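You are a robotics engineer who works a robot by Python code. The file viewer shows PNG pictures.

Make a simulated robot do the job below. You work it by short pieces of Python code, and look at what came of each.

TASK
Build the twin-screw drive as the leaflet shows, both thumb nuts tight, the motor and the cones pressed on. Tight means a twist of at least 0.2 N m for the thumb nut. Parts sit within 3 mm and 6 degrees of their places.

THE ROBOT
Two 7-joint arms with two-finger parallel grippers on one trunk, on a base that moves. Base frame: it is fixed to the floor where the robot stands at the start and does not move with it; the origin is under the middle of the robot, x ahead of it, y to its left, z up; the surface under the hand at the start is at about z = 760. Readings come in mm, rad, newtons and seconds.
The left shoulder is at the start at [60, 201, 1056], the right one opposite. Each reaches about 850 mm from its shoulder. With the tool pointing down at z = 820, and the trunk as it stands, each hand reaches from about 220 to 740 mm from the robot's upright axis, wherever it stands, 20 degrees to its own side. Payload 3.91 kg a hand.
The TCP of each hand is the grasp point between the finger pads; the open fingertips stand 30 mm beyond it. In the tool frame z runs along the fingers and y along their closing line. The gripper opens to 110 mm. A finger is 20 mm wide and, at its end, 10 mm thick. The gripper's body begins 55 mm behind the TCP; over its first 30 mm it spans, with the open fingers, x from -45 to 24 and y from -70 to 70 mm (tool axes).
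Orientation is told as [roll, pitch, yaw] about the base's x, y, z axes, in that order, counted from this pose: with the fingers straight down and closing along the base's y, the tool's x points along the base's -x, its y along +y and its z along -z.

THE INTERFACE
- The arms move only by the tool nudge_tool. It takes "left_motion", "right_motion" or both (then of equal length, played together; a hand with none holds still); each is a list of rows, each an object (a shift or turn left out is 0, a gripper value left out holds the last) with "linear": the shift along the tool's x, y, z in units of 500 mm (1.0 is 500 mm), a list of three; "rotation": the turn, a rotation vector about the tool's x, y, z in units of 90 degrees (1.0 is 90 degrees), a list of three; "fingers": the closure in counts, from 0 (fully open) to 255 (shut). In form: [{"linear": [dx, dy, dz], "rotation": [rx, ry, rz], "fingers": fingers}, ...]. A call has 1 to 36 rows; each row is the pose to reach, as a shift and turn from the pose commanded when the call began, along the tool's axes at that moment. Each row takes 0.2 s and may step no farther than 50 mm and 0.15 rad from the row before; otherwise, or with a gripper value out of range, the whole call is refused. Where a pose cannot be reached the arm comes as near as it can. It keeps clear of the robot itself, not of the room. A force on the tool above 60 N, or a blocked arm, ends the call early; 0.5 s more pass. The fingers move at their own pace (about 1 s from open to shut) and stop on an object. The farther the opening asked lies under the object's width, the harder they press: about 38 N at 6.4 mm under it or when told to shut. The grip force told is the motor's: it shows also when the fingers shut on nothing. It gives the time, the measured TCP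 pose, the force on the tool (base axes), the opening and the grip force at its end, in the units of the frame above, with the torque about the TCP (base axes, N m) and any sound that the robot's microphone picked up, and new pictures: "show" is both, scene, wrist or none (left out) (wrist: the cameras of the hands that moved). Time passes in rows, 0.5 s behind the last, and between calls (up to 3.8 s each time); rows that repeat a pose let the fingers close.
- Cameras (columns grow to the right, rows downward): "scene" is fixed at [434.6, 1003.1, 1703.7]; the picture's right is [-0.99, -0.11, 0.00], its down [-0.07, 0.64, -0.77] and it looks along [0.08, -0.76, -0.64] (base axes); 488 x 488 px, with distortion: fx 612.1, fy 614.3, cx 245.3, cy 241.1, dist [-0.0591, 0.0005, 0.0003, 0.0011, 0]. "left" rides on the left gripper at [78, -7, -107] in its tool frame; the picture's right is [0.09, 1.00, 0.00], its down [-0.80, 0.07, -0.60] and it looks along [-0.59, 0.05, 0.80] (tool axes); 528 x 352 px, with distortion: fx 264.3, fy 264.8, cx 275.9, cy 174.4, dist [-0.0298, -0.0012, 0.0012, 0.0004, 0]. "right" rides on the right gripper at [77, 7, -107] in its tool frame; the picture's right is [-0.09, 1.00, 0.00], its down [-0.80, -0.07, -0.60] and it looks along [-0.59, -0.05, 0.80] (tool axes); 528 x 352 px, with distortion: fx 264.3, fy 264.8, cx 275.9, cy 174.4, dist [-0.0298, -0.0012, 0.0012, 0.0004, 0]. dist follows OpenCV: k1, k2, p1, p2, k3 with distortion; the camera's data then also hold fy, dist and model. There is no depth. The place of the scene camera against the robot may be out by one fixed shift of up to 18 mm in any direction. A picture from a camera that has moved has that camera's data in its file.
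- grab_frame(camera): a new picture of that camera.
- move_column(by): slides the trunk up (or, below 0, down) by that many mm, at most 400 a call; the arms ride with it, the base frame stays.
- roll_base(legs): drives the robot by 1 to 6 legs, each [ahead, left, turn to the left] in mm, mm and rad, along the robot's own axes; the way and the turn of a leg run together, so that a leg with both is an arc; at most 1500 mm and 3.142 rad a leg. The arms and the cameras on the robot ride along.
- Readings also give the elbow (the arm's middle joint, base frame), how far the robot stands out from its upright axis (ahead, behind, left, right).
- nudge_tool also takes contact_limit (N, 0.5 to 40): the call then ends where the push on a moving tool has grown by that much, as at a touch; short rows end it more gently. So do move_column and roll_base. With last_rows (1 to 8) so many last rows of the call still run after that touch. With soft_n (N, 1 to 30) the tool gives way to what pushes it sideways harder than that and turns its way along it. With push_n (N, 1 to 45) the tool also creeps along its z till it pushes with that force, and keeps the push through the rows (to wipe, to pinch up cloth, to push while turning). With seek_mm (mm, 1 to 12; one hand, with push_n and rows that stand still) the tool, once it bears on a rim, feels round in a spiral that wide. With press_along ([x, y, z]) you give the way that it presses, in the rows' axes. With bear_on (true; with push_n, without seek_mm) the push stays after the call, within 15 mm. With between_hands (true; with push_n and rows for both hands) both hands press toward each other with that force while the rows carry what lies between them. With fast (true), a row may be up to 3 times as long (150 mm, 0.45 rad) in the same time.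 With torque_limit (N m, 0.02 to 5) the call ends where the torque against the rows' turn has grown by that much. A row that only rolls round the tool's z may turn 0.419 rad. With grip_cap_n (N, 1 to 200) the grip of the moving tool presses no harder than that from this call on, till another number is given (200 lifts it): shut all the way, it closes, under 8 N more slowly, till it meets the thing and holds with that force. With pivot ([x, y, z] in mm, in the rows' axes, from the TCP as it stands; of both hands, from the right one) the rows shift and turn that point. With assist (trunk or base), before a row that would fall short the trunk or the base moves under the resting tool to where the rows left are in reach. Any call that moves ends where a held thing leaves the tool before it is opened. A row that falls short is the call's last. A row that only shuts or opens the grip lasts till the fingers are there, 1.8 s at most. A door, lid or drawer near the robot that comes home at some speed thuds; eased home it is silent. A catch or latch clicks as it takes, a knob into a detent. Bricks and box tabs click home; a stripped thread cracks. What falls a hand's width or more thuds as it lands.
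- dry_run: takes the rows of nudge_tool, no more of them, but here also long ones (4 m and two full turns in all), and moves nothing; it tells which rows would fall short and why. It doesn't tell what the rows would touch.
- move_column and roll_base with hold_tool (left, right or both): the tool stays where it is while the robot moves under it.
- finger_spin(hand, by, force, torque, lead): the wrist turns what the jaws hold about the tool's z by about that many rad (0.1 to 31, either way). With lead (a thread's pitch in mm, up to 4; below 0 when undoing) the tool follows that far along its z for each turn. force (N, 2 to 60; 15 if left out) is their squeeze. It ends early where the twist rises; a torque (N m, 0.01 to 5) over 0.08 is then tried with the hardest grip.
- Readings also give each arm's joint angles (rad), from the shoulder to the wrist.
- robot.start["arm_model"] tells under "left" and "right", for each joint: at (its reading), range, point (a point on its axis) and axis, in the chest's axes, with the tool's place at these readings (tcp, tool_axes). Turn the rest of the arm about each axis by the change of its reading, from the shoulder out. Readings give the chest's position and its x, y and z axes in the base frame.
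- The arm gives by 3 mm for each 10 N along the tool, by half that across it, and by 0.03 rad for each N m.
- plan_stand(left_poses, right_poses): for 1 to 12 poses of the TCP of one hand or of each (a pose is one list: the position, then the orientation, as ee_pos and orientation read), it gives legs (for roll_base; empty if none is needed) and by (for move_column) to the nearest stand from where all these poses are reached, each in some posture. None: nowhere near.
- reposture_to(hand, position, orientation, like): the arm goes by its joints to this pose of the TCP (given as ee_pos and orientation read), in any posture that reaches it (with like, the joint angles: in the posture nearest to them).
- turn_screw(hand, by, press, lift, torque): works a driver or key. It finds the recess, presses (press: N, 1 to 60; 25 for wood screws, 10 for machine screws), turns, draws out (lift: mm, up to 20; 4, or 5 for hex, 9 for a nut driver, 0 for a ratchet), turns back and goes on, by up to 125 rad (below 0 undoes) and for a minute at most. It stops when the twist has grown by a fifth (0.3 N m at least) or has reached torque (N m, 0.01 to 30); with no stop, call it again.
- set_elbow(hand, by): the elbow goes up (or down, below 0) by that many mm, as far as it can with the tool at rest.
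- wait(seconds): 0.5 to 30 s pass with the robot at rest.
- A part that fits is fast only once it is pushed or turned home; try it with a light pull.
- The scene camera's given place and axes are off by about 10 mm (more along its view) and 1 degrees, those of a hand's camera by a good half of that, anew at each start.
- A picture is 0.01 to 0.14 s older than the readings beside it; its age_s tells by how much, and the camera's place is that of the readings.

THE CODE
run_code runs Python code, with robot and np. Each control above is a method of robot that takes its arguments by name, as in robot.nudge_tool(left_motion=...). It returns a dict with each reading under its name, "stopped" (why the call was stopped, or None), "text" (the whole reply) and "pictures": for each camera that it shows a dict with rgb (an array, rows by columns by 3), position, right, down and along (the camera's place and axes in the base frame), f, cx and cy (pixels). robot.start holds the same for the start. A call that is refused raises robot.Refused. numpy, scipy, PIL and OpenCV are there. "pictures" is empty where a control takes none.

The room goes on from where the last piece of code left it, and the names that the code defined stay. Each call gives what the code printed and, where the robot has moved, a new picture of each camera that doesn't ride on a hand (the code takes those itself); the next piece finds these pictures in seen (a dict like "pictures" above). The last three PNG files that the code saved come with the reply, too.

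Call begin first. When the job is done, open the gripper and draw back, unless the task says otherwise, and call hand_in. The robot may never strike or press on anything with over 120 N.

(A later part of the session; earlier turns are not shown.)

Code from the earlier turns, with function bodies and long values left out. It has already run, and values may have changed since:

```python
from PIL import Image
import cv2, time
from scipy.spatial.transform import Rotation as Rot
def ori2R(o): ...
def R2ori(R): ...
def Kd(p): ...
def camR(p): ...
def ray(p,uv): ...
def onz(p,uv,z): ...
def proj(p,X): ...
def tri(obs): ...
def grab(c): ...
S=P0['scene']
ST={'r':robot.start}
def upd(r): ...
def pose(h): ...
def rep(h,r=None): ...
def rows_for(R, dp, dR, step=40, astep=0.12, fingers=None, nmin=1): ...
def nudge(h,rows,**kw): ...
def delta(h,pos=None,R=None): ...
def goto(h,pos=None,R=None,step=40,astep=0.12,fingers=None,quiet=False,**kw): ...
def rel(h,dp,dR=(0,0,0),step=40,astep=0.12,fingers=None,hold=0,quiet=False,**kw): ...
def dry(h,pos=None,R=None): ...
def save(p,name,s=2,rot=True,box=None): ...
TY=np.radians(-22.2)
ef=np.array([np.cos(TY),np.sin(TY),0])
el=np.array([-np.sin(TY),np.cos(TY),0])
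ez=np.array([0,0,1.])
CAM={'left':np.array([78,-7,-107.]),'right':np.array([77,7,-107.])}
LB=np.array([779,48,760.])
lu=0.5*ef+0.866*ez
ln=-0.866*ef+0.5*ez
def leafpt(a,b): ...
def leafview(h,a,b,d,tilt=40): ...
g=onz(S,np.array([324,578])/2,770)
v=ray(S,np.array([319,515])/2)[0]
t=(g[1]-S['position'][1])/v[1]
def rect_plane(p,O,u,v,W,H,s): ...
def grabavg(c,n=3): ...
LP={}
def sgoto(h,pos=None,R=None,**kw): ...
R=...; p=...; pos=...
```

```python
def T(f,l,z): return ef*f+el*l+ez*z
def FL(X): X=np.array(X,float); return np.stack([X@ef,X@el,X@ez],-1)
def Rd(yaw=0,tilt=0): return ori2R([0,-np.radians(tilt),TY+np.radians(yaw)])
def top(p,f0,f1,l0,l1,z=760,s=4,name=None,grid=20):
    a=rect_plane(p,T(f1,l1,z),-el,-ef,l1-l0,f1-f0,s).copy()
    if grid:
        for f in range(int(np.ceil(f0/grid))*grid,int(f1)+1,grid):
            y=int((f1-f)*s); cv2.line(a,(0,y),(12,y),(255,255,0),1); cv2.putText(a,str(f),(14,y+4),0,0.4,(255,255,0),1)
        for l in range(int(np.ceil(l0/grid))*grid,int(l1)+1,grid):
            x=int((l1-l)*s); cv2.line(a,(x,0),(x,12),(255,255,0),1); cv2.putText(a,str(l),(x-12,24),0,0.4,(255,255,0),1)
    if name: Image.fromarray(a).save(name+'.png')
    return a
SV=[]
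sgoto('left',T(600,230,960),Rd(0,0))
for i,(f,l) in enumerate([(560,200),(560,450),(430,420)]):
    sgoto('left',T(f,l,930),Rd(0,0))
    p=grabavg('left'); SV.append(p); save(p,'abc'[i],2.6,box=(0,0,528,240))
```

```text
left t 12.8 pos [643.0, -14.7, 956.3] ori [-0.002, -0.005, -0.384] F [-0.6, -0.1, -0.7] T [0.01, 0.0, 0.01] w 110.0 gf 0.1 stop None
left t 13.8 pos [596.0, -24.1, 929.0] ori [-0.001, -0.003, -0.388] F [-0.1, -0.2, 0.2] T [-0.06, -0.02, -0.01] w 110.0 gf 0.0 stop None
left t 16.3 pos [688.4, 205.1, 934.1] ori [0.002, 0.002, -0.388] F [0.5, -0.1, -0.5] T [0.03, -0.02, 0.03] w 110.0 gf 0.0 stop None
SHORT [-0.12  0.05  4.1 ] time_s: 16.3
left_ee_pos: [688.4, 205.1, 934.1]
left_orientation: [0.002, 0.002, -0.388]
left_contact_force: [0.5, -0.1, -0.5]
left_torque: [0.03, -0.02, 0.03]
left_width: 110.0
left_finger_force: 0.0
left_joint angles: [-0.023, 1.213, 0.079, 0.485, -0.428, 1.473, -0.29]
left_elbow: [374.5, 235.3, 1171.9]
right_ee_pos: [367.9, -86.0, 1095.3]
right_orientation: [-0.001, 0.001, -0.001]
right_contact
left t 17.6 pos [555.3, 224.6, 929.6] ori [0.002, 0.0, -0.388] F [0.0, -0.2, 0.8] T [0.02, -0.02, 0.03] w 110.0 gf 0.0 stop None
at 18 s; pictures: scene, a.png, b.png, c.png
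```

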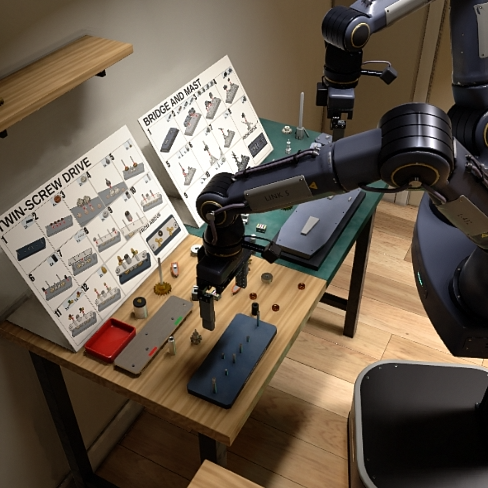

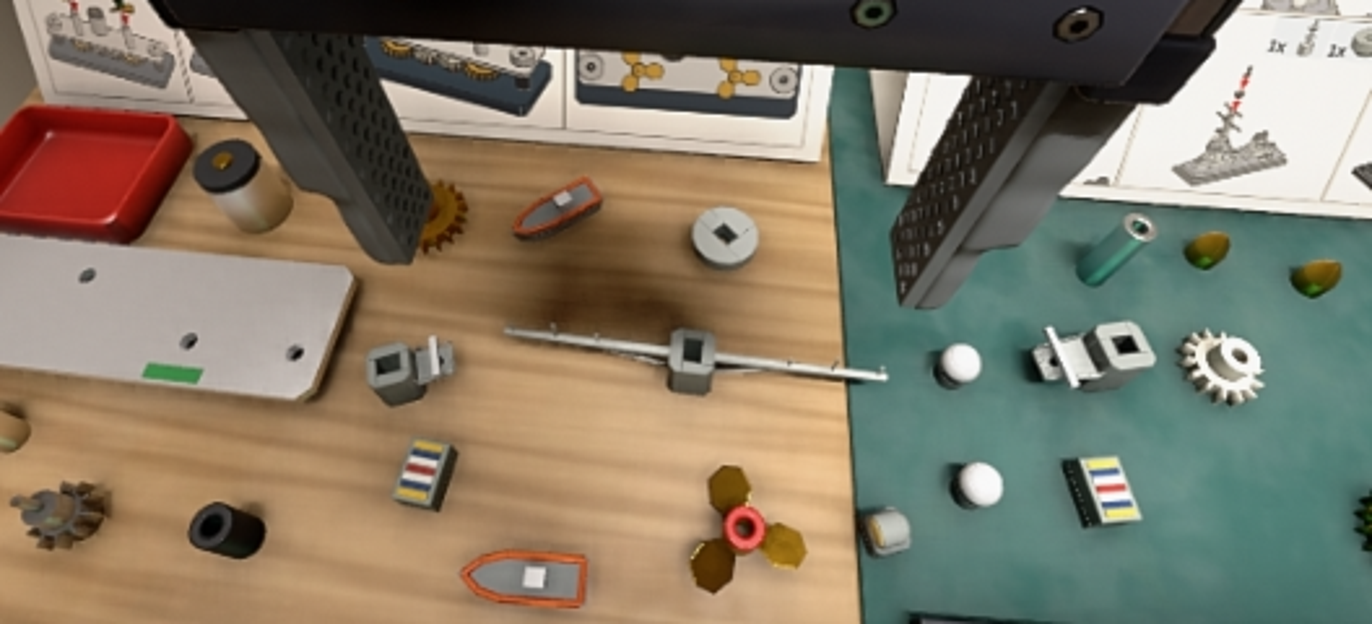

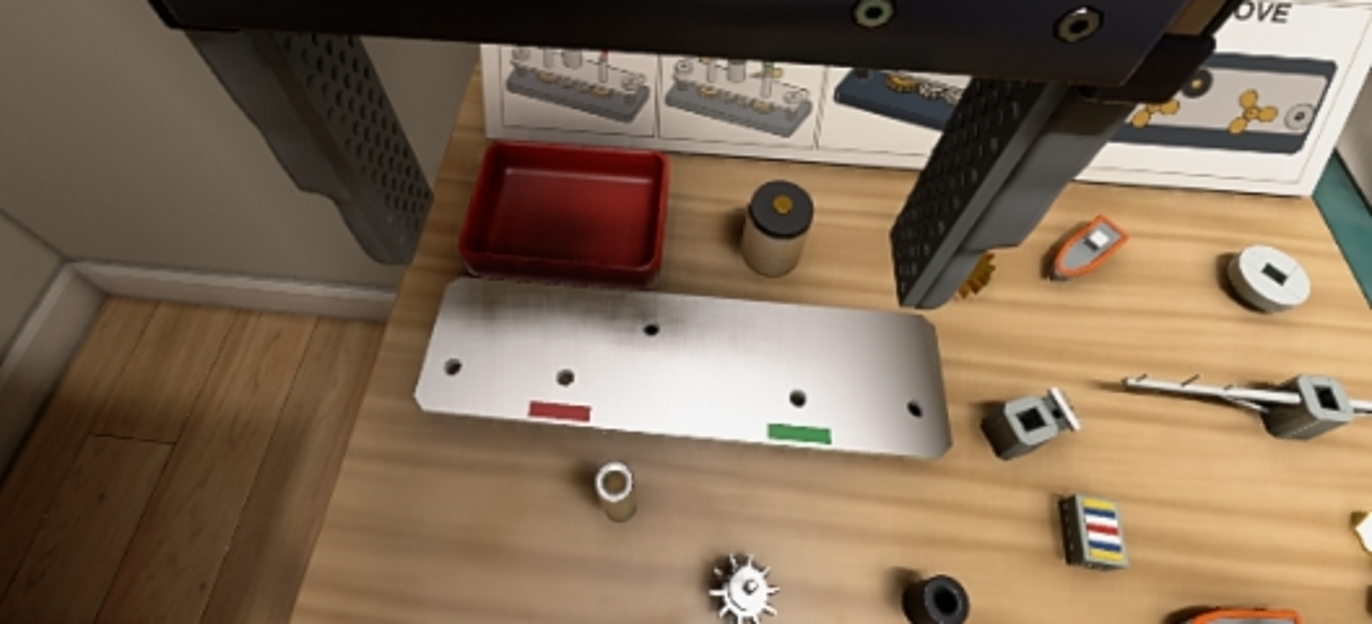

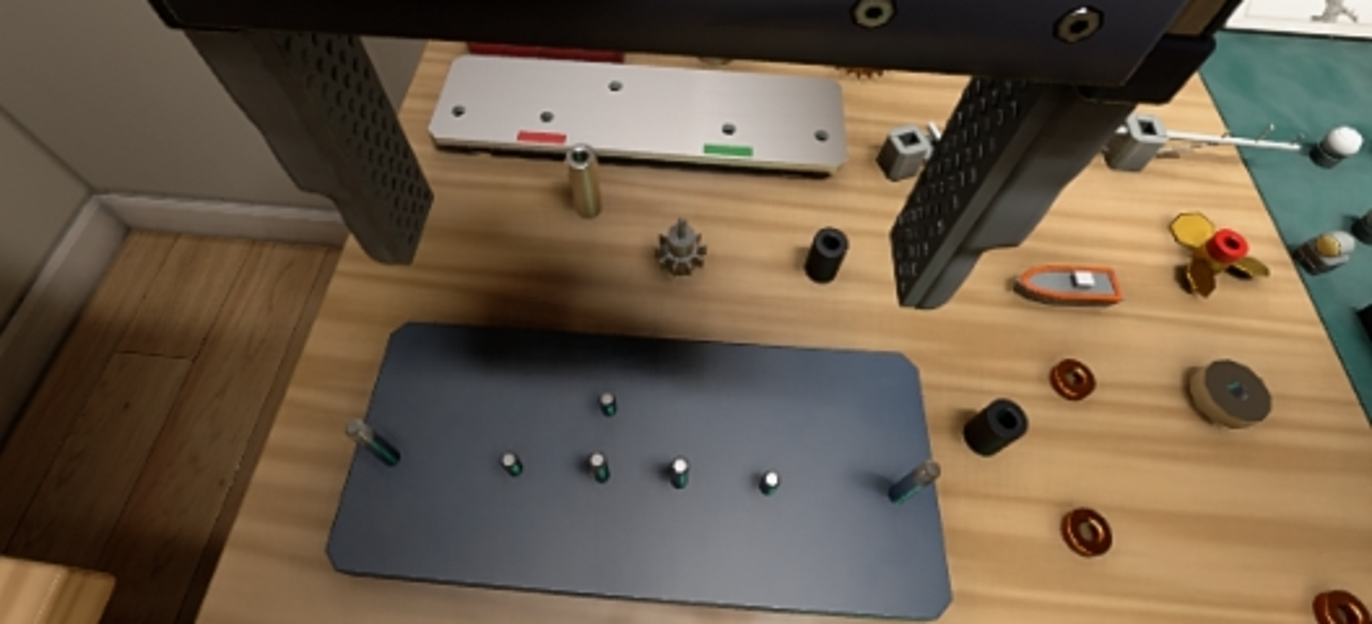

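```python
sgoto('left',T(430,420,1000),Rd(0,0))
SR=[]
for i,(f,l) in enumerate([(540,0),(560,-200),(500,-400)]):
    r=sgoto('right',T(f,l,1000),Rd(0,0))
    p=grabavg('right'); SR.append(p); save(p,'abc'[i],2.6,box=(0,0,528,240))
```

```text
left t 18.3 pos [559.1, 227.6, 999.4] ori [-0.007, -0.001, -0.387] F [-0.7, -0.5, 0.1] T [-0.02, -0.04, -0.03] w 110.0 gf 0.1 stop None
right t 20.0 pos [500.2, -203.7, 1001.7] ori [-0.002, -0.001, -0.391] F [0.3, 0.6, 0.5] T [0.01, 0.01, 0.0] w 110.1 gf 0.1 stop None
right t 22.3 pos [440.3, -397.1, 1000.3] ori [0.004, 0.001, -0.383] F [0.2, -0.2, 0.0] T [-0.03, -0.03, 0.01] w 110.1 gf 0.2 stop None
right t 24.1 pos [310.0, -557.5, 998.4] ori [0.005, 0.001, -0.383] F [0.0, 0.7, -0.3] T [-0.01, 0.0, 0.02] w 110.1 gf 0.1 stop None
at 24 s; pictures: scene, a.png, b.png, c.png
```

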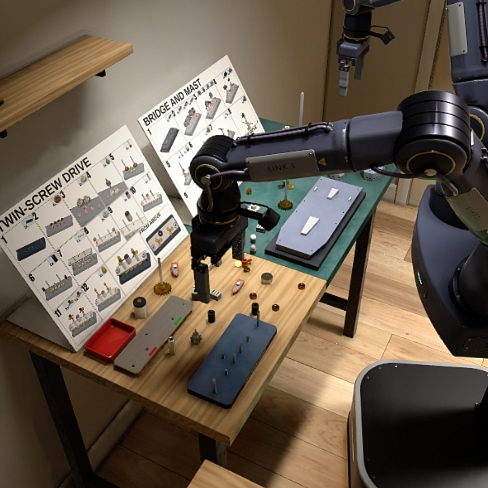

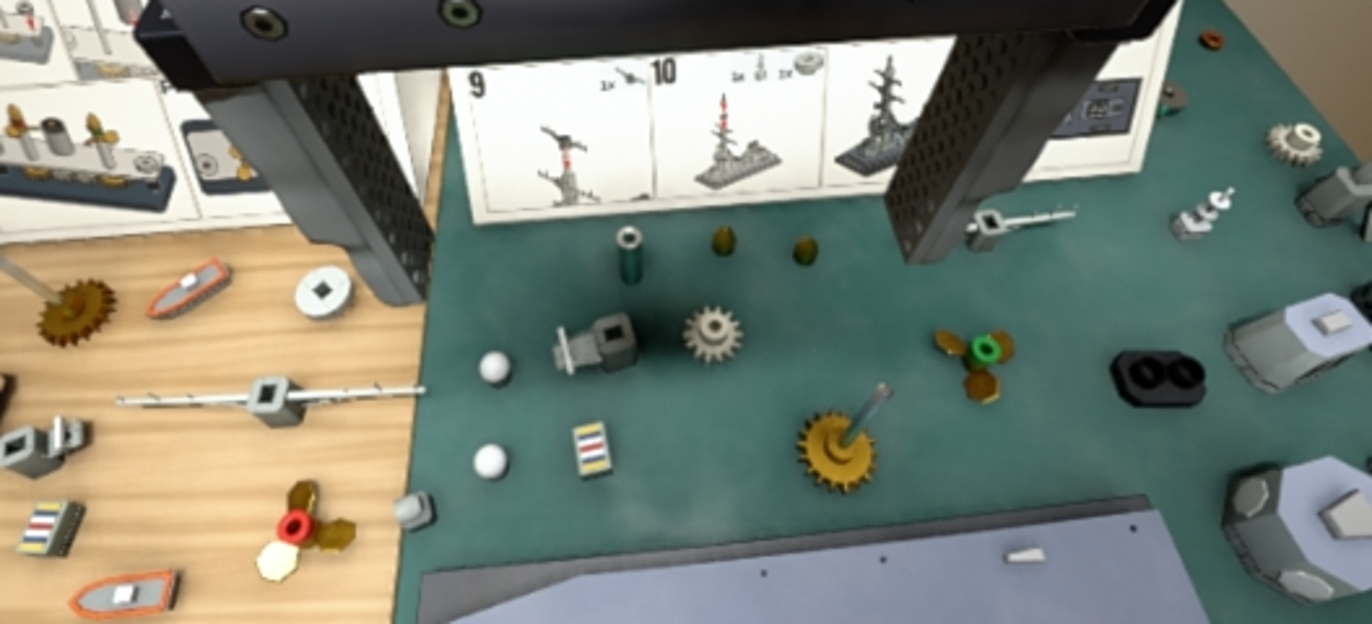

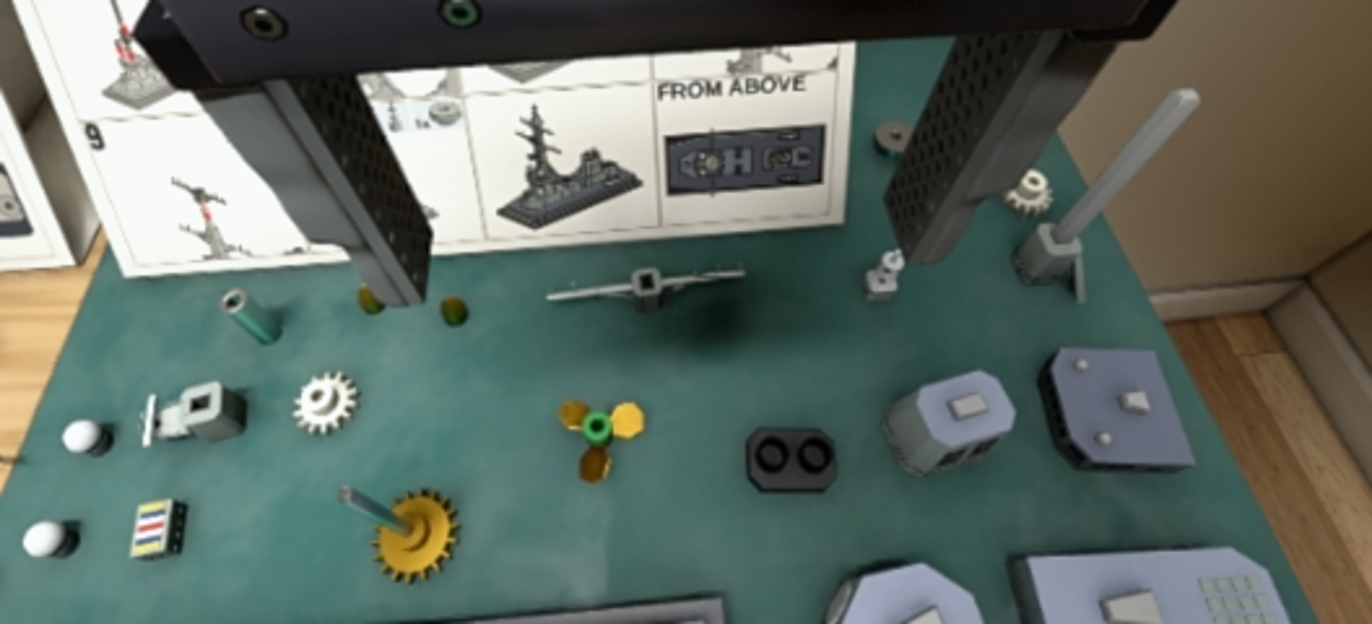

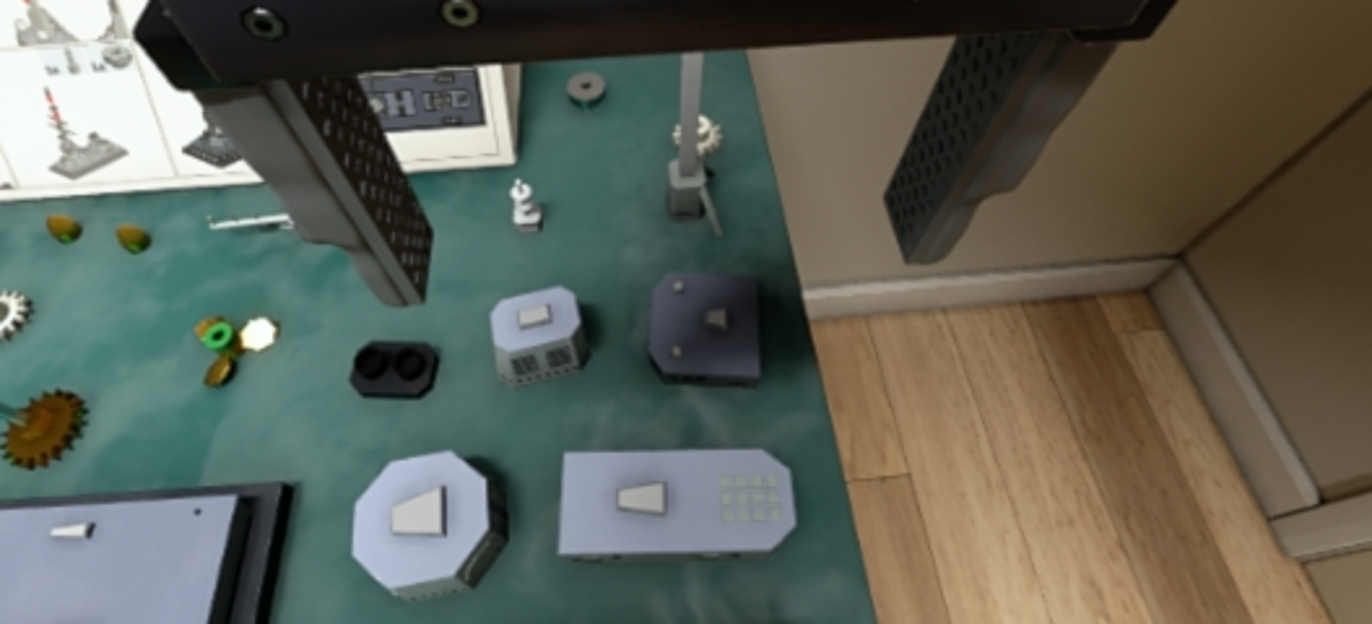

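```python
def px(x,y,s=2.6,box=(0,0,528,240)):  # from a rotated enlarged picture to raw pixel
    return np.array([box[2]-(x+.5)/s-.5, box[3]-(y+.5)/s-.5])
def at(p,x,y,z,**k): return FL(onz(p,px(x,y,**k),z))
def tr(obs,**k):
    X,e=tri([(p,px(x,y,**k)) for p,x,y in obs]); return FL(X),np.abs(e).max()
a,b,c=SV; d,e,f=SR
print('plate holes',[tr([(b,*u),(c,*v)]) for u,v in [((452,367),(458,111)),((565,377),(546,117)),((651,329),(615,86)),((797,398),(728,129)),((914,409),(821,135))]])
print('sleeveA',tr([(b,615,481),(c,581,155)]))
print('pinion top',tr([(b,751,586),(c,682,220)]))
print('spacerA',tr([(b,942,601),(c,829,241),(a,213,524)]))
print('motor',tr([(b,783,204),(a,223,160)]))
print('red',tr([(a,744,528),(c,1228,243)]))
print('spacerB',at(c,1005,417,790))
print('washers',at(c,1073,377,766),at(c,1089,531,766),at(c,1342,610,766))
print('nutA',at(c,1237,390,772))
print('pins',[at(c,x,y,772) for x,y in [(392,458),(515,470),(602,477),(680,482),(769,489),(897,494),(609,410)]])
print('sleeveB',tr([(d,629,237),(e,233,299)]),tr([(d,629,237),(e,233,299),(a,1140,227)]))
print('idlerA',tr([(d,714,324),(e,317,399)]))
print('cones',tr([(d,723,240),(f,63,228)]),tr([(d,805,250),(f,132,238),(e,453,310)]))
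print('shaftB',tr([(d,884,389),(e,345,494)]))
print('green',tr([(d,985,349),(e,597,427),(f,217,335)]))
print('nutB',tr([(e,893,135),(f,586,87)]))
print('idlerB',tr([(e,1034,180),(d,1306,133)]))
print('washer4',at(d,1211,39,765))
print('mast',tr([(e,1058,240),(f,687,172)]), [at(e,1186,97,z) for z in (880,900,920)])
print('shaftA',at(d,75,312,768))
print('table right edge',at(f,748,55,760),at(f,870,600,760),'leaf2 BR',at(f,514,163,760))
```

```text
plate holes [(array([573.13, 532.67, 774.35]), np.float64(1.1)), (array([573.61, 487.45, 773.3 ]), np.float64(1.0)), (array([596.18, 455.16, 774.74]), np.float64(1.1)), (array([573.41, 395.93, 772.84]), np.float64(1.2)), (array([572.81, 350.46, 773.12]), np.float64(1.6))]
sleeveA (array([531.86, 461.13, 798.62]), np.float64(1.2))
pinion top (array([506.1 , 415.35, 792.17]), np.float64(1.5))
spacerA (array([508.57, 351.25, 778.66]), np.float64(1.5))
motor (array([648.48, 404.29, 795.15]), np.float64(0.1))
red (array([525.71, 169.41, 773.77]), np.float64(0.2))
spacerB [434.84 294.77 790.  ]
washers [461.15 252.23 766.  ] [403.87 261.2  766.  ] [383.32 178.73 766.  ]
nutA [457.8  191.15 772.  ]
pins [array([407.  , 514.26, 772.  ]), array([407.08, 468.2 , 772.  ]), array([407.49, 436.37, 772.  ]), array([408.19, 408.19, 772.  ]), array([408.44, 376.29, 772.  ]), array([410.28, 330.65, 772.  ]), array([431.64, 436.81, 772.  ])]
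sleeveB (array([651.71,   4.54, 793.52]), np.float64(0.1)) (array([651.72,   4.71, 792.8 ]), np.float64(0.6))
idlerA (array([607.4 , -36.8 , 769.72]), np.float64(1.1))
cones (array([665.12, -50.85, 757.63]), np.float64(0.6)) (array([654.03, -97.46, 758.27]), np.float64(0.6))
shaftB (array([543.65, -88.85, 844.41]), np.float64(0.2))
green (array([ 581.56, -174.66,  769.76]), np.float64(0.4))
nutB (array([ 749.69, -371.58,  761.95]), np.float64(1.0))
idlerB (array([ 703.53, -444.13,  770.  ]), np.float64(0.0))
washer4 [ 798.7 -436.9  765. ]
mast (array([ 653.03, -428.88,  786.14]), np.float64(0.1)) [array([ 670.1 , -451.95,  880.  ]), array([ 653.67, -429.29,  900.  ]), array([ 637.25, -406.63,  920.  ])]
shaftA [644.82 308.06 768.  ]
table right edge [ 770.28 -486.82  760.  ] [ 437.71 -485.11  760.  ] leaf2 BR [ 688.18 -324.29  760.  ]
at 24 s; pictures: none, as the robot has not moved
```

```python
print('room corner',at(f,1150,290,0),at(f,1275,520,0),at(f,810,322,0))
sgoto('right',[380,-220,1060],ori2R([0,0,0]))
sgoto('left',[380,220,1060],ori2R([0,0,0]))
print(ST['r']['text'])
def P6(pos,R): return list(map(float,pos))+list(map(float,R2ori(R)))
print(robot.plan_stand(right_poses=[P6(T(799,-437,785),Rd(0,0)),P6(T(750,-372,785),Rd(60,0))])['text'])
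print('base front-left corner', [FL(onz(seen['scene'],(356,372),z)) for z in (200,300,400)])
print('leg',FL(onz(seen['scene'],(349,336),0)))
```

```text
room corner [  888.08 -1320.15     0.  ] [  506.7  -1323.35     0.  ] [ 885.52 -696.7     0.  ]
right t 26.4 pos [386.9, -221.3, 1058.2] ori [-0.009, 0.0, -0.01] F [-0.1, 0.0, 0.8] T [0.01, 0.0, 0.0] w 110.1 gf 0.1 stop None
SHORT [ 6.9 -1.3 -1.8] time_s: 26.4
left_ee_pos: [559.2, 228.5, 999.2]
left_orientation: [-0.008, -0.003, -0.388]
left_contact_force: [0.0, 0.0, 1.4]
left_torque: [-0.03, -0.01, 0.01]
left_width: 110.0
left_finger_force: 0.0
left_joint angles: [0.01, 0.665, 0.101, 1.288, -0.429, 1.243, -0.168]
left_elbow: [269.5, 297.3, 1304.5]
right_ee_pos: [386.9, -221.3, 1058.2]
right_orientation: [-0.009, 0.0, -0.01]
right_contact_f
left t 27.9 pos [377.7, 216.5, 1057.5] ori [0.001, 0.0, 0.005] F [0.6, 0.8, -0.5] T [-0.01, 0.01, 0.0] w 110.0 gf 0.1 stop None
SHORT [-2.3 -3.5 -2.5] time_s: 27.9
left_ee_pos: [377.7, 216.5, 1057.5]
left_orientation: [0.001, 0.0, 0.005]
left_contact_force: [0.6, 0.8, -0.5]
left_torque: [-0.01, 0.01, 0.0]
left_width: 110.0
left_finger_force: 0.1
left_joint angles: [-0.117, 0.12, 0.066, 1.899, -0.379, 1.215, 0.337]
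left_elbow: [100.1, 311.8, 1372.9]
right_ee_pos: [387.9, -221.1, 1060.4]
right_orientation: [-0.009, 0.002, -0.01]
right_contact_forc
time_s: 27.9
left_ee_pos: [377.7, 216.5, 1057.5]
left_orientation: [0.001, 0.0, 0.005]
left_contact_force: [0.6, 0.8, -0.5]
left_torque: [-0.01, 0.01, 0.0]
left_width: 110.0
left_finger_force: 0.1
left_joint angles: [-0.117, 0.12, 0.066, 1.899, -0.379, 1.215, 0.337]
left_elbow: [100.1, 311.8, 1372.9]
right_ee_pos: [387.9, -221.1, 1060.4]
right_orientation: [-0.009, 0.002, -0.01]
right_contact_force: [-0.2, -0.7, -0.1]
right_torque: [-0.02, -0.03, -0.04]
right_width: 110.1
right_finger_force: 0.0
right_joint angles: [-0.084, 0.145, 0.094, 1.859, -0.389, 1.232, 0.335]
right_elbow: [106.9, -313.0, 1372.9]
left joints allow a turn about the tool's z of: [3.316, -2.618]
trunk travel left (down, up): [-500.0, 90.0]
robot x, y, heading: [-3.1, 1.5, 0.003]
stands out: [436.0, 287.0, 380.0, 381.0]
chest position: [1.1, 0.6, 1055.8]
chest axes: [[1.0, -0.0001, -0.0012], [0.0001, 1.0, 0.0], [0.0012, 0.0, 1.0]]
legs: [[75.0, -225.0, 0.0]]
by: 0.0
base front-left corner [array([282.65, -98.23, 200.  ]), array([265.41, -19.01, 300.  ]), array([248.17,  60.2 , 400.  ])]
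leg [ 398.03 -399.12    0.  ]
at 28 s; pictures: scene
```

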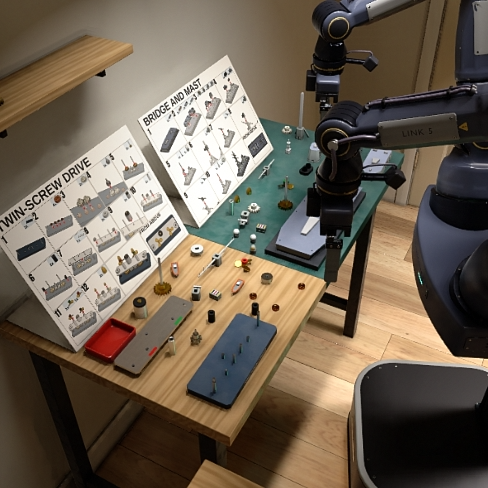

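```python
def goto(h,pos=None,R=None,step=40,astep=0.12,fingers=None,quiet=False,hold=2,**kw):
    for k in range(4):
        Rc,dp,dR=delta(h,pos,R)
        rows=rows_for(Rc,dp,dR,step,astep,fingers); rows+=[rows[-1]]*hold
        r=nudge(h,rows[:36],**kw)
        if len(rows)<=36 or r['stopped']: break
    if not quiet or r['stopped']: rp(h)
    if pos is not None and np.linalg.norm(pose(h)[0]-pos)>4 and not r['stopped']: print('SHORT',pose(h)[0]-pos, extra(r))
    return r
def extra(r):
    keys=[k for k in r.keys()]
    std=('time_s','left_ee_pos','left_orientation','left_contact_force','left_torque','left_width','left_finger_force','left_joint angles','left_elbow','right_ee_pos','right_orientation','right_contact_force','right_torque','right_width','right_finger_force','right_joint angles','right_elbow','trunk travel','robot x, y','stands out','chest ','left joints allow','right joints allow')
    return ' | '.join(l for l in r['text'].split('\n') if not l.startswith(std))
def rp(h):
    r=ST['r']; o=np.degrees(r[h+'_orientation']); o[2]-=np.degrees(TY)
    print(h,'t',r['time_s'],'fl',FL(r[h+'_ee_pos']),'rpy',o,'F',FL(r[h+'_contact_force']),'T',FL(r[h+'_torque']),'w',r[h+'_width'],'gf',r[h+'_finger_force'],'stop',r['stopped'],extra(r))
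rep=lambda h,r=None: rp(h)
def base():
    r=ST['r']; x,y,hd=r['robot x, y, heading']; print('base',FL([x,y,0]),np.degrees(hd-TY),'trunk',r['trunk travel left (down, up)'],r['stands out'])
r=upd(robot.roll_base(legs=[[0,0,TY],[45,-230,0]])); print(extra(r)); base(); rp('right'); rp('left')
```

```text
base [  45.83 -232.73    0.  ] 0.37030800551563414 trunk [-499.0, 91.0] [436.0, 287.0, 380.0, 381.0]
right t 31.1 fl [ 437.18 -448.78 1058.8 ] rpy [-0.34  0.17  0.31] F [-0.63 -0.04 -0.5 ] T [ 0.01 -0.01  0.04] w 110.1 gf 0.0 stop None 
left t 31.1 fl [ 424.23  -10.81 1056.8 ] rpy [0.06 0.34 0.6 ] F [-0.44 -0.5  -0.8 ] T [ 0.03  0.03 -0.01] w 110.0 gf 0.1 stop None
at 31 s; pictures: scene
```

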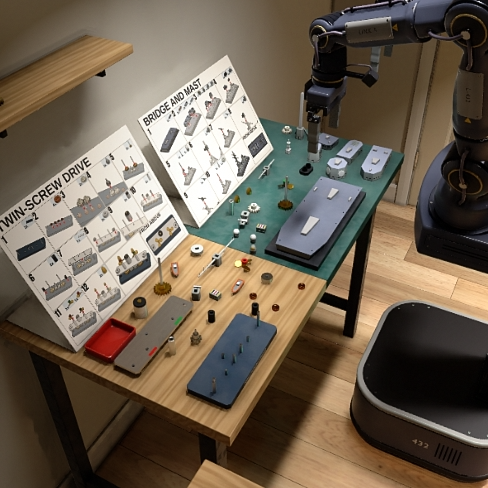

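```python
goto('left',T(400,170,1050),Rd(0,0))
CR=[]
def view(h,f,l,z,yaw,tilt=0,lst=None,n=2,quiet=True):
    r=sgoto(h,T(f,l,z),Rd(yaw,tilt),quiet=quiet,hold=3)
    if r is None: return None
    p=grabavg(h,n); p['tcp']=pose(h)[0]; p['R']=pose(h)[1]; p['hand']=h
    if lst is not None: lst.append(p)
    return p
view('right',440,-300,1000,0)
for yaw,z in [(0,930),(45,930),(90,930)]:
    view('right',440,-170,z,yaw,0,CR)
ims=[top(p,340,540,-300,0,785,3) for p in CR]
for i,im in enumerate(ims): Image.fromarray(im).save('abc'[i]+'.png')
```

```text
left t 32.7 fl [ 397.31  172.4  1050.3 ] rpy [ 0.06 -0.06  0.08] F [-0.98  0.03 -0.7 ] T [ 0.    0.   -0.04] w 110.0 gf 0.1 stop None left_mean force: [0.51, 0.91, -0.12] | right_mean force: [0.35, 0.02, -0.18]
at 41 s; pictures: scene, a.png, b.png, c.png
```

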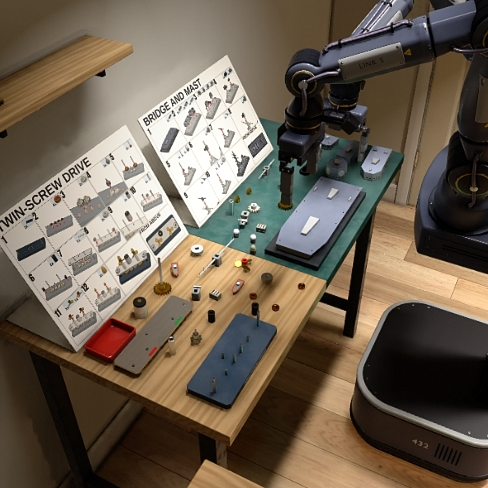

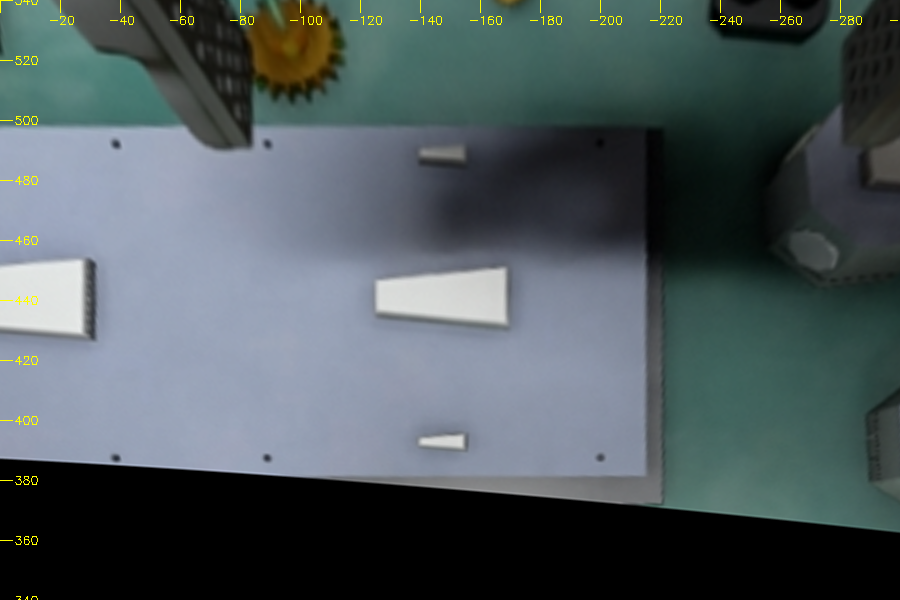

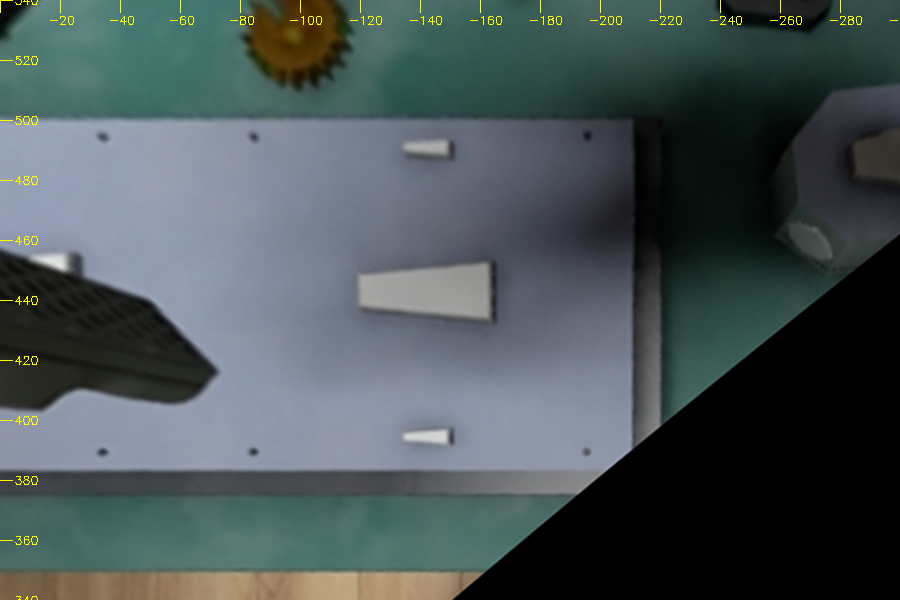

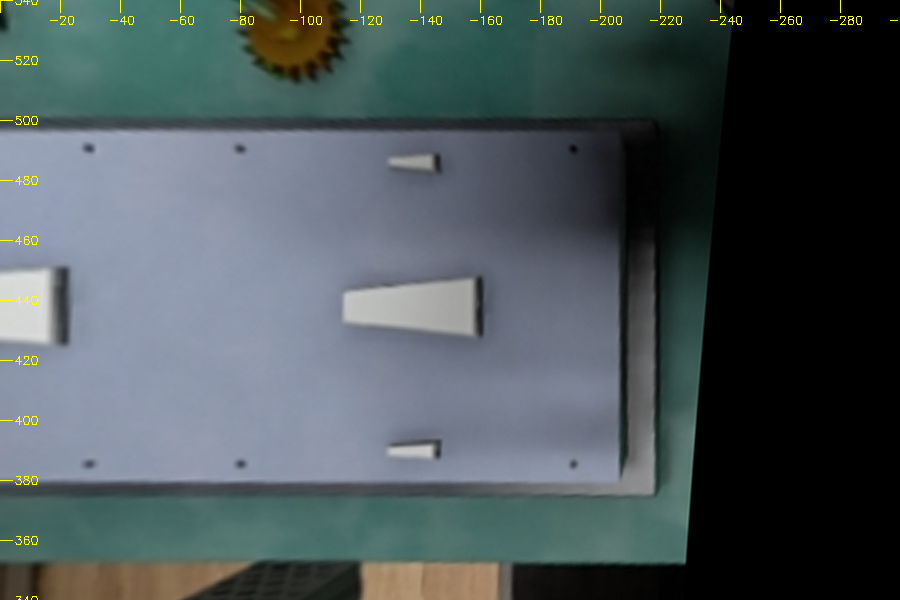

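```python
for f_,l_,z,yaw,tilt in [(440,-170,900,135,0),(440,-140,900,90,-15),(420,-140,900,20,-15),(400,-140,900,-45,0),(440,-150,940,-90,0),(440,-150,900,-90,15),(400,-150,1020,-20,0),(420,-120,900,0,15),(400,-150,890,0,0)]:
    view('right',f_,l_,z,yaw,tilt,CR)
from scipy import ndimage as ndi
from scipy.optimize import least_squares
def find_dot(p,X,rad=10):
    uv=proj(p,X)
    if not(6<uv[0]<521 and 6<uv[1]<215): return None
    g=p['rgb'].astype(float).mean(2)
    bg=ndi.median_filter(g,11); dd=(bg-g)/(bg+5)
    ds=ndi.gaussian_filter(dd,0.8)
    x0,y0=int(uv[0]),int(uv[1]); xa,ya=max(x0-rad,0),max(y0-rad,0)
    w=ds[ya:y0+rad+1,xa:x0+rad+1]; j,i=np.unravel_index(w.argmax(),w.shape); x,y=xa+i,ya+j
    if w.max()<0.12 or x<4 or y<4 or x>523: return None
    c=p['rgb'][y-4:y+5,x-4:x+5].astype(float)
    ring=np.r_[c[0],c[-1],c[:,0],c[:,-1]]
    if (ring[:,2]/(ring[:,0]+1)).min()<1.0 or ring.mean(1).min()<0.55*ring.mean(): return None
    w=np.clip(dd[y-3:y+4,x-3:x+4]-0.05,0,None); yy,xx=np.mgrid[y-3:y+4,x-3:x+4]
    return np.array([(w*xx).sum(),(w*yy).sum()])/w.sum()
DOTS=np.array([T(f_,l_,792) for f_ in (386,491) for l_ in (-198,-87,-37)])
def apply_cal(p,c):
    q=dict(p); Rc=camR(p); q['position']=p['position']+Rc@c[:3]; Rn=Rc@Rot.from_rotvec(c[3:6]).as_matrix()
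    q['right'],q['down'],q['along']=Rn.T; return q
def bundle(views,obs,X0,c0=None,prior=True):
    def res(x):
        c=x[:6]; X=x[6:].reshape(-1,3); qs=[apply_cal(p,c) for p in views]
        r=[proj(qs[i],X[j])-uv for i,j,uv in obs]
        return np.r_[np.ravel(r),c[:3]/20,c[3:]/0.04]
    s=least_squares(res,np.r_[np.zeros(6) if c0 is None else c0,X0.ravel()],loss='soft_l1',f_scale=0.7,x_scale=np.r_[1,1,1,.005,.005,.005,np.ones(X0.size)])
    cov=np.linalg.inv(s.jac.T@s.jac)*np.mean(s.fun**2)
    return s.x[:6],s.x[6:].reshape(-1,3),s.fun[:-6].reshape(-1,2),np.sqrt(np.diag(cov))[:6]
cR=np.zeros(6); X=DOTS
for it in range(2):
    obs=[(i,j,uv) for i,p in enumerate(CR) for j in range(6) for uv in [find_dot(apply_cal(p,cR),X[j],10 if it==0 else 4)] if uv is not None]
    cR,X,e,sd=bundle(CR,obs,X,cR)
    print(len(obs),cR[:3],np.degrees(cR[3:]),sd[:3],np.degrees(sd[3:]),np.sqrt((e**2).mean()))
print(FL(X))
for i in range(len(CR)): print(i,[tuple(np.round(e[k],1).tolist()) for k,o in enumerate(obs) if o[0]==i])
```

```text
43 [ 0.41  0.41 -5.49] [0.2  0.32 0.82] [2.78 2.34 2.8 ] [0.47 0.66 0.57] 1.6326075846126546
53 [ 0.8   0.64 -5.46] [0.22 0.3  0.68] [0.73 0.68 0.76] [0.13 0.17 0.16] 0.5107746565641709
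[[ 383.43 -195.28  794.39]
 [ 384.33  -86.24  794.3 ]
 [ 384.91  -36.59  794.42]
 [ 486.45 -196.27  793.92]
 [ 487.27  -87.32  794.6 ]
 [ 488.5   -36.91  793.39]]
0 [(0.6, -0.0), (0.3, 0.4), (-0.1, -0.1), (0.1, 0.4), (-0.1, 0.3)]
1 [(0.9, -0.6), (0.5, -0.7), (0.2, -0.3), (0.8, -0.6), (0.5, -0.1), (0.4, -0.0)]
2 [(-1.1, 0.0), (-0.9, 0.2), (-1.0, 0.4), (-1.0, -0.2), (-0.9, 0.4), (-1.2, 0.5)]
3 [(0.7, -0.8), (0.8, -0.6), (0.5, -0.2), (1.0, -0.5)]
4 [(-0.6, 0.6), (-0.6, 0.3), (-0.3, 0.3), (-0.5, 0.4)]
5 [(-0.1, -0.3), (-0.1, -0.3), (-0.1, -0.2), (-0.0, 0.1), (0.1, -0.1)]
6 [(-0.1, -0.0), (-0.1, 0.2), (-0.4, -0.1), (-1.0, 0.1), (-0.8, -0.3)]
7 [(-0.4, 0.5), (-0.4, 0.1), (-0.4, -0.0)]
8 [(0.6, 0.9), (0.3, 0.3)]
9 [(0.8, -0.1), (0.6, 0.2), (0.4, -0.2), (-0.1, -0.1), (0.1, -0.1)]
10 [(-0.5, -0.1), (-0.5, -0.1), (-0.7, 0.2)]
11 [(1.5, 0.1), (0.9, -0.0), (0.3, 0.2), (1.0, -0.0), (0.6, -0.1)]
at 60 s; pictures: scene
```

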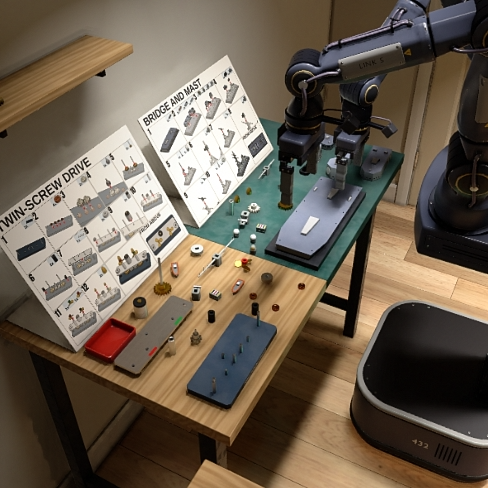

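```python
goto('right',T(400,-470,1040),Rd(0,0),quiet=True)
CL=[]
view('left',420,-20,1000,0)
for f_,l_,z,yaw,tilt in [(410,-110,930,0,0),(440,-110,900,-45,0),(440,-100,930,-90,0),(440,-100,900,-135,0),(440,-130,900,-90,-15),(420,-120,900,-20,-15),(400,-120,900,45,0),(440,-110,940,90,0),(440,-110,900,90,15),(400,-100,1020,20,0),(420,-120,900,0,15),(400,-110,890,0,0)]:
    view('left',f_,l_,z,yaw,tilt,CL)
XD=X.copy()
cL=np.zeros(6)
for it in range(2):
    obsL=[(i,j,uv) for i,p in enumerate(CL) for j in range(6) for uv in [find_dot(apply_cal(p,cL),X[j],9 if it==0 else 4)] if uv is not None]
    cL,X,e,sd=bundle(CL,obsL,X,cL)
    print(len(obsL),cL[:3],np.degrees(cL[3:]),sd[:3],np.degrees(sd[3:]),np.sqrt((e**2).mean()))
print(FL(X)); obsR=obs
for i in range(len(CL)): print(i,[tuple(np.round(e[k],1).tolist()) for k,o in enumerate(obsL) if o[0]==i])
```

```text
49 [-1.28  1.09 -3.06] [ 0.51  0.44 -0.24] [0.86 0.67 0.97] [0.13 0.22 0.23] 0.49850194606776466
58 [-1.99  0.98 -3.09] [ 0.51  0.63 -0.35] [0.65 0.63 0.78] [0.12 0.17 0.19] 0.49616229057895145
[[ 383.68 -194.78  793.44]
 [ 383.09  -85.77  793.18]
 [ 382.82  -35.85  793.15]
 [ 487.05 -194.64  792.83]
 [ 486.34  -85.3   792.96]
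 [ 486.07  -35.69  793.09]]
0 [(0.7, -0.3), (0.4, -0.0), (0.5, 0.0), (0.0, -0.2), (0.2, -0.1), (0.1, -0.1)]
1 [(1.7, -0.5), (1.9, -0.3), (1.2, -0.5), (1.1, -0.5), (1.0, -0.4)]
2 [(0.3, 0.4), (0.3, 0.2), (0.4, 0.2), (0.5, 0.1), (0.3, 0.2)]
3 [(0.1, 0.6), (0.2, 0.5), (-0.2, 0.0), (0.4, 0.4)]
4 [(-0.6, 0.0), (-0.6, -0.4), (-0.3, -0.2), (-0.4, -0.3), (-0.5, 0.0)]
5 [(0.5, 0.6), (-0.3, 0.6), (-0.5, 0.6), (-0.3, -0.0)]
6 [(0.5, 0.3), (0.4, 0.1), (0.9, 0.3), (0.6, 0.1), (0.6, 0.0)]
7 [(0.2, -0.5), (0.1, -0.3), (0.1, -0.7), (0.1, -0.5)]
8 [(-0.8, 0.5), (-0.7, 0.6), (-0.4, 0.3), (-0.4, 0.4)]
9 [(-0.2, 0.1), (-0.2, -0.1), (-0.2, 0.1), (-0.4, -0.1), (-0.1, -0.2), (-0.2, -0.1)]
10 [(-0.4, -0.2), (-0.0, -0.1), (-0.9, 0.1), (-0.5, 0.1)]
11 [(-1.3, -0.2), (-0.7, -0.4), (-0.3, -0.4), (-1.0, 0.2), (-0.5, 0.1), (-0.5, 0.0)]
at 90 s; pictures: scene
```

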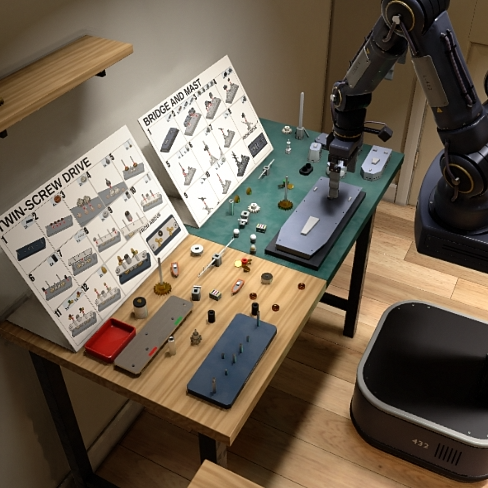

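```python
def fproj(Rc,o,X,p):
    Xc=(X-o)@Rc; x=Xc[...,0]/Xc[...,2]; y=Xc[...,1]/Xc[...,2]
    k1,k2,p1,p2,k3=p['dist']; r2=x*x+y*y; q=1+k1*r2+k2*r2*r2
    return np.stack([(x*q+2*p1*x*y+p2*(r2+2*x*x))*p['f']+p['cx'],(y*q+p1*(r2+2*y*y)+2*p2*x*y)*p['fy']+p['cy']],-1)
def bundle2(sets,X0,cs,sp=0.3,sa=0.002,spx=0.15):
    V=[(k,p,camR(p),[(j,uv) for i2,j,uv in ob if i2==i]) for k,(vs,ob) in enumerate(sets) for i,p in enumerate(vs)]
    nc=6*len(sets); nx=X0.size
    def res(x):
        X=x[nc:nc+nx].reshape(-1,3); D=x[nc+nx:].reshape(-1,6); out=[]
        for (k,p,Rc,ob),d in zip(V,D):
            if not ob: continue
            c=x[6*k:6*k+6]; Q=Rot.from_rotvec(d[3:]*sa).as_matrix()
            o=p['tcp']+d[:3]*sp+Q@(p['position']+Rc@c[:3]-p['tcp']); R=Q@Rc@Rot.from_rotvec(c[3:]*0.01).as_matrix()
            out.append(((fproj(R,o,X[[j for j,_ in ob]],p)-np.array([u for _,u in ob]))/spx).ravel())
        return np.r_[np.concatenate(out),D.ravel(),(x[:nc].reshape(-1,6)/[5,5,5,1,1,1]).ravel()]
    x0=np.r_[np.concatenate([np.r_[c[:3],c[3:]*100] for c in cs]),X0.ravel(),np.zeros(6*len(V))]
    s=least_squares(res,x0,loss='soft_l1',f_scale=2.5)
    cov=np.linalg.inv(s.jac.T@s.jac); sd=np.sqrt(np.diag(cov))
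    npx=len(s.fun)-6*len(V)-nc
    D=s.x[nc+nx:].reshape(-1,6)
    print('px rms',np.sqrt((s.fun[:npx]**2).mean())*spx,'D rms',np.sqrt((D**2).mean(0)),'nll',s.cost+0.5*np.linalg.slogdet(s.jac.T@s.jac)[1]+npx*np.log(spx))
    out=[np.r_[s.x[6*k:6*k+3],s.x[6*k+3:6*k+6]*0.01] for k in range(len(sets))]
    for k,c in enumerate(out): print(c[:3],np.degrees(c[3:]),'sd',sd[6*k:6*k+3],np.degrees(sd[6*k+3:6*k+6]*.01))
    return out,s.x[nc:nc+nx].reshape(-1,3),D
for sp,sa in [(0.2,0.001),(0.4,0.001),(0.2,0.002),(0.4,0.002)]:
    print(sp,sa); (c1,c2),X2,D=bundle2([(CR,obsR),(CL,obsL)],X,[cR,cL],sp,sa)
print(FL(X2)); print(D)
```

```text
0.2 0.001
px rms 0.09027533385912011 D rms [2.1  1.68 1.39 1.03 0.87 0.61] nll -123.83302268724526
[ 1.7  -0.6  -6.99] [-0.08  0.36  0.04] sd [0.33 0.36 0.4 ] [0.06 0.08 0.09]
[-1.31  1.49 -5.08] [ 0.42  0.43 -0.28] sd [0.35 0.36 0.4 ] [0.06 0.09 0.09]
0.4 0.001
px rms 0.06363361620822547 D rms [1.27 1.16 1.06 0.41 0.33 0.56] nll -165.31995570721358
[ 1.79 -0.7  -6.93] [-0.1   0.33  0.05] sd [0.39 0.48 0.62] [0.06 0.1  0.12]
[-1.24  1.41 -5.03] [ 0.41  0.4  -0.28] sd [0.41 0.48 0.62] [0.06 0.1  0.12]
0.2 0.002
px rms 0.09134155139485378 D rms [1.27 1.03 1.26 1.1  1.07 0.49] nll -134.90265502305755
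[ 1.75 -0.61 -6.87] [-0.08  0.33  0.05] sd [0.37 0.4  0.46] [0.07 0.1  0.11]
[-1.36  1.46 -5.  ] [ 0.4   0.42 -0.26] sd [0.38 0.4  0.45] [0.07 0.1  0.11]
0.4 0.002
px rms 0.06080905591669935 D rms [1.07 0.95 1.02 0.55 0.48 0.41] nll -157.5235779572622
[ 1.78 -0.7  -6.88] [-0.1   0.33  0.05] sd [0.43 0.51 0.65] [0.07 0.11 0.14]
[-1.27  1.41 -5.  ] [ 0.4   0.4  -0.27] sd [0.44 0.51 0.65] [0.07 0.12 0.13]
[[ 383.3  -195.66  794.04]
 [ 383.03  -85.93  794.03]
 [ 382.89  -35.97  794.06]
 [ 486.97 -195.5   793.99]
 [ 486.79  -85.72  793.92]
 [ 486.78  -35.77  793.86]]
[[ 0.35  0.48  0.99  0.76 -0.36 -0.85]
 [-0.85  1.32  0.07  0.88 -0.05  0.23]
 [ 2.13 -0.26  0.88  0.28 -0.87 -0.04]
 [-0.53  0.14 -1.22 -0.5   0.38  0.3 ]
 [ 2.14  1.27 -0.14  0.39 -0.87 -0.49]
 [-0.88 -0.12  0.48 -0.16  0.4   0.73]
 [-1.77 -0.25 -0.91 -0.17  0.58 -0.48]
 [-0.69  1.12  1.12  0.79  0.76  0.36]
 [ 0.   -0.78  0.38 -0.44  0.15  0.26]
 [ 0.58  1.45 -0.94  1.12 -0.03 -0.22]
 [-0.92  0.42  0.28 -0.02  0.15  0.03]
 [ 0.71  1.19 -1.31  0.28  0.01  0.44]
 [-0.34  0.21 -0.12  0.33 -0.06 -0.72]
 [ 2.1   0.39 -2.04  0.44 -0.87  0.1 ]
 [ 0.98 -0.96  0.88 -0.47 -0.41  0.47]
 [ 0.04 -1.45  1.01 -0.63  0.05 -0.05]
 [-0.1   0.18  0.38  0.19  0.41 -0.31]
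 [ 0.08 -0.75 -2.38 -0.38 -0.16  0.48]
 [-0.18  0.82 -1.29  0.29  0.3   0.5 ]
 [-0.81 -1.72  0.23 -0.9   0.62 -0.13]
 [ 1.37  0.34 -0.24  0.33 -0.73 -0.36]
 [-0.29 -0.28  0.5  -0.23  0.53  0.1 ]
 [-0.47 -1.63  1.04 -0.83  0.07 -0.38]
 [-1.71 -1.47  1.3  -0.55  0.26  0.23]]
at 90 s; pictures: none, as the robot has not moved
```

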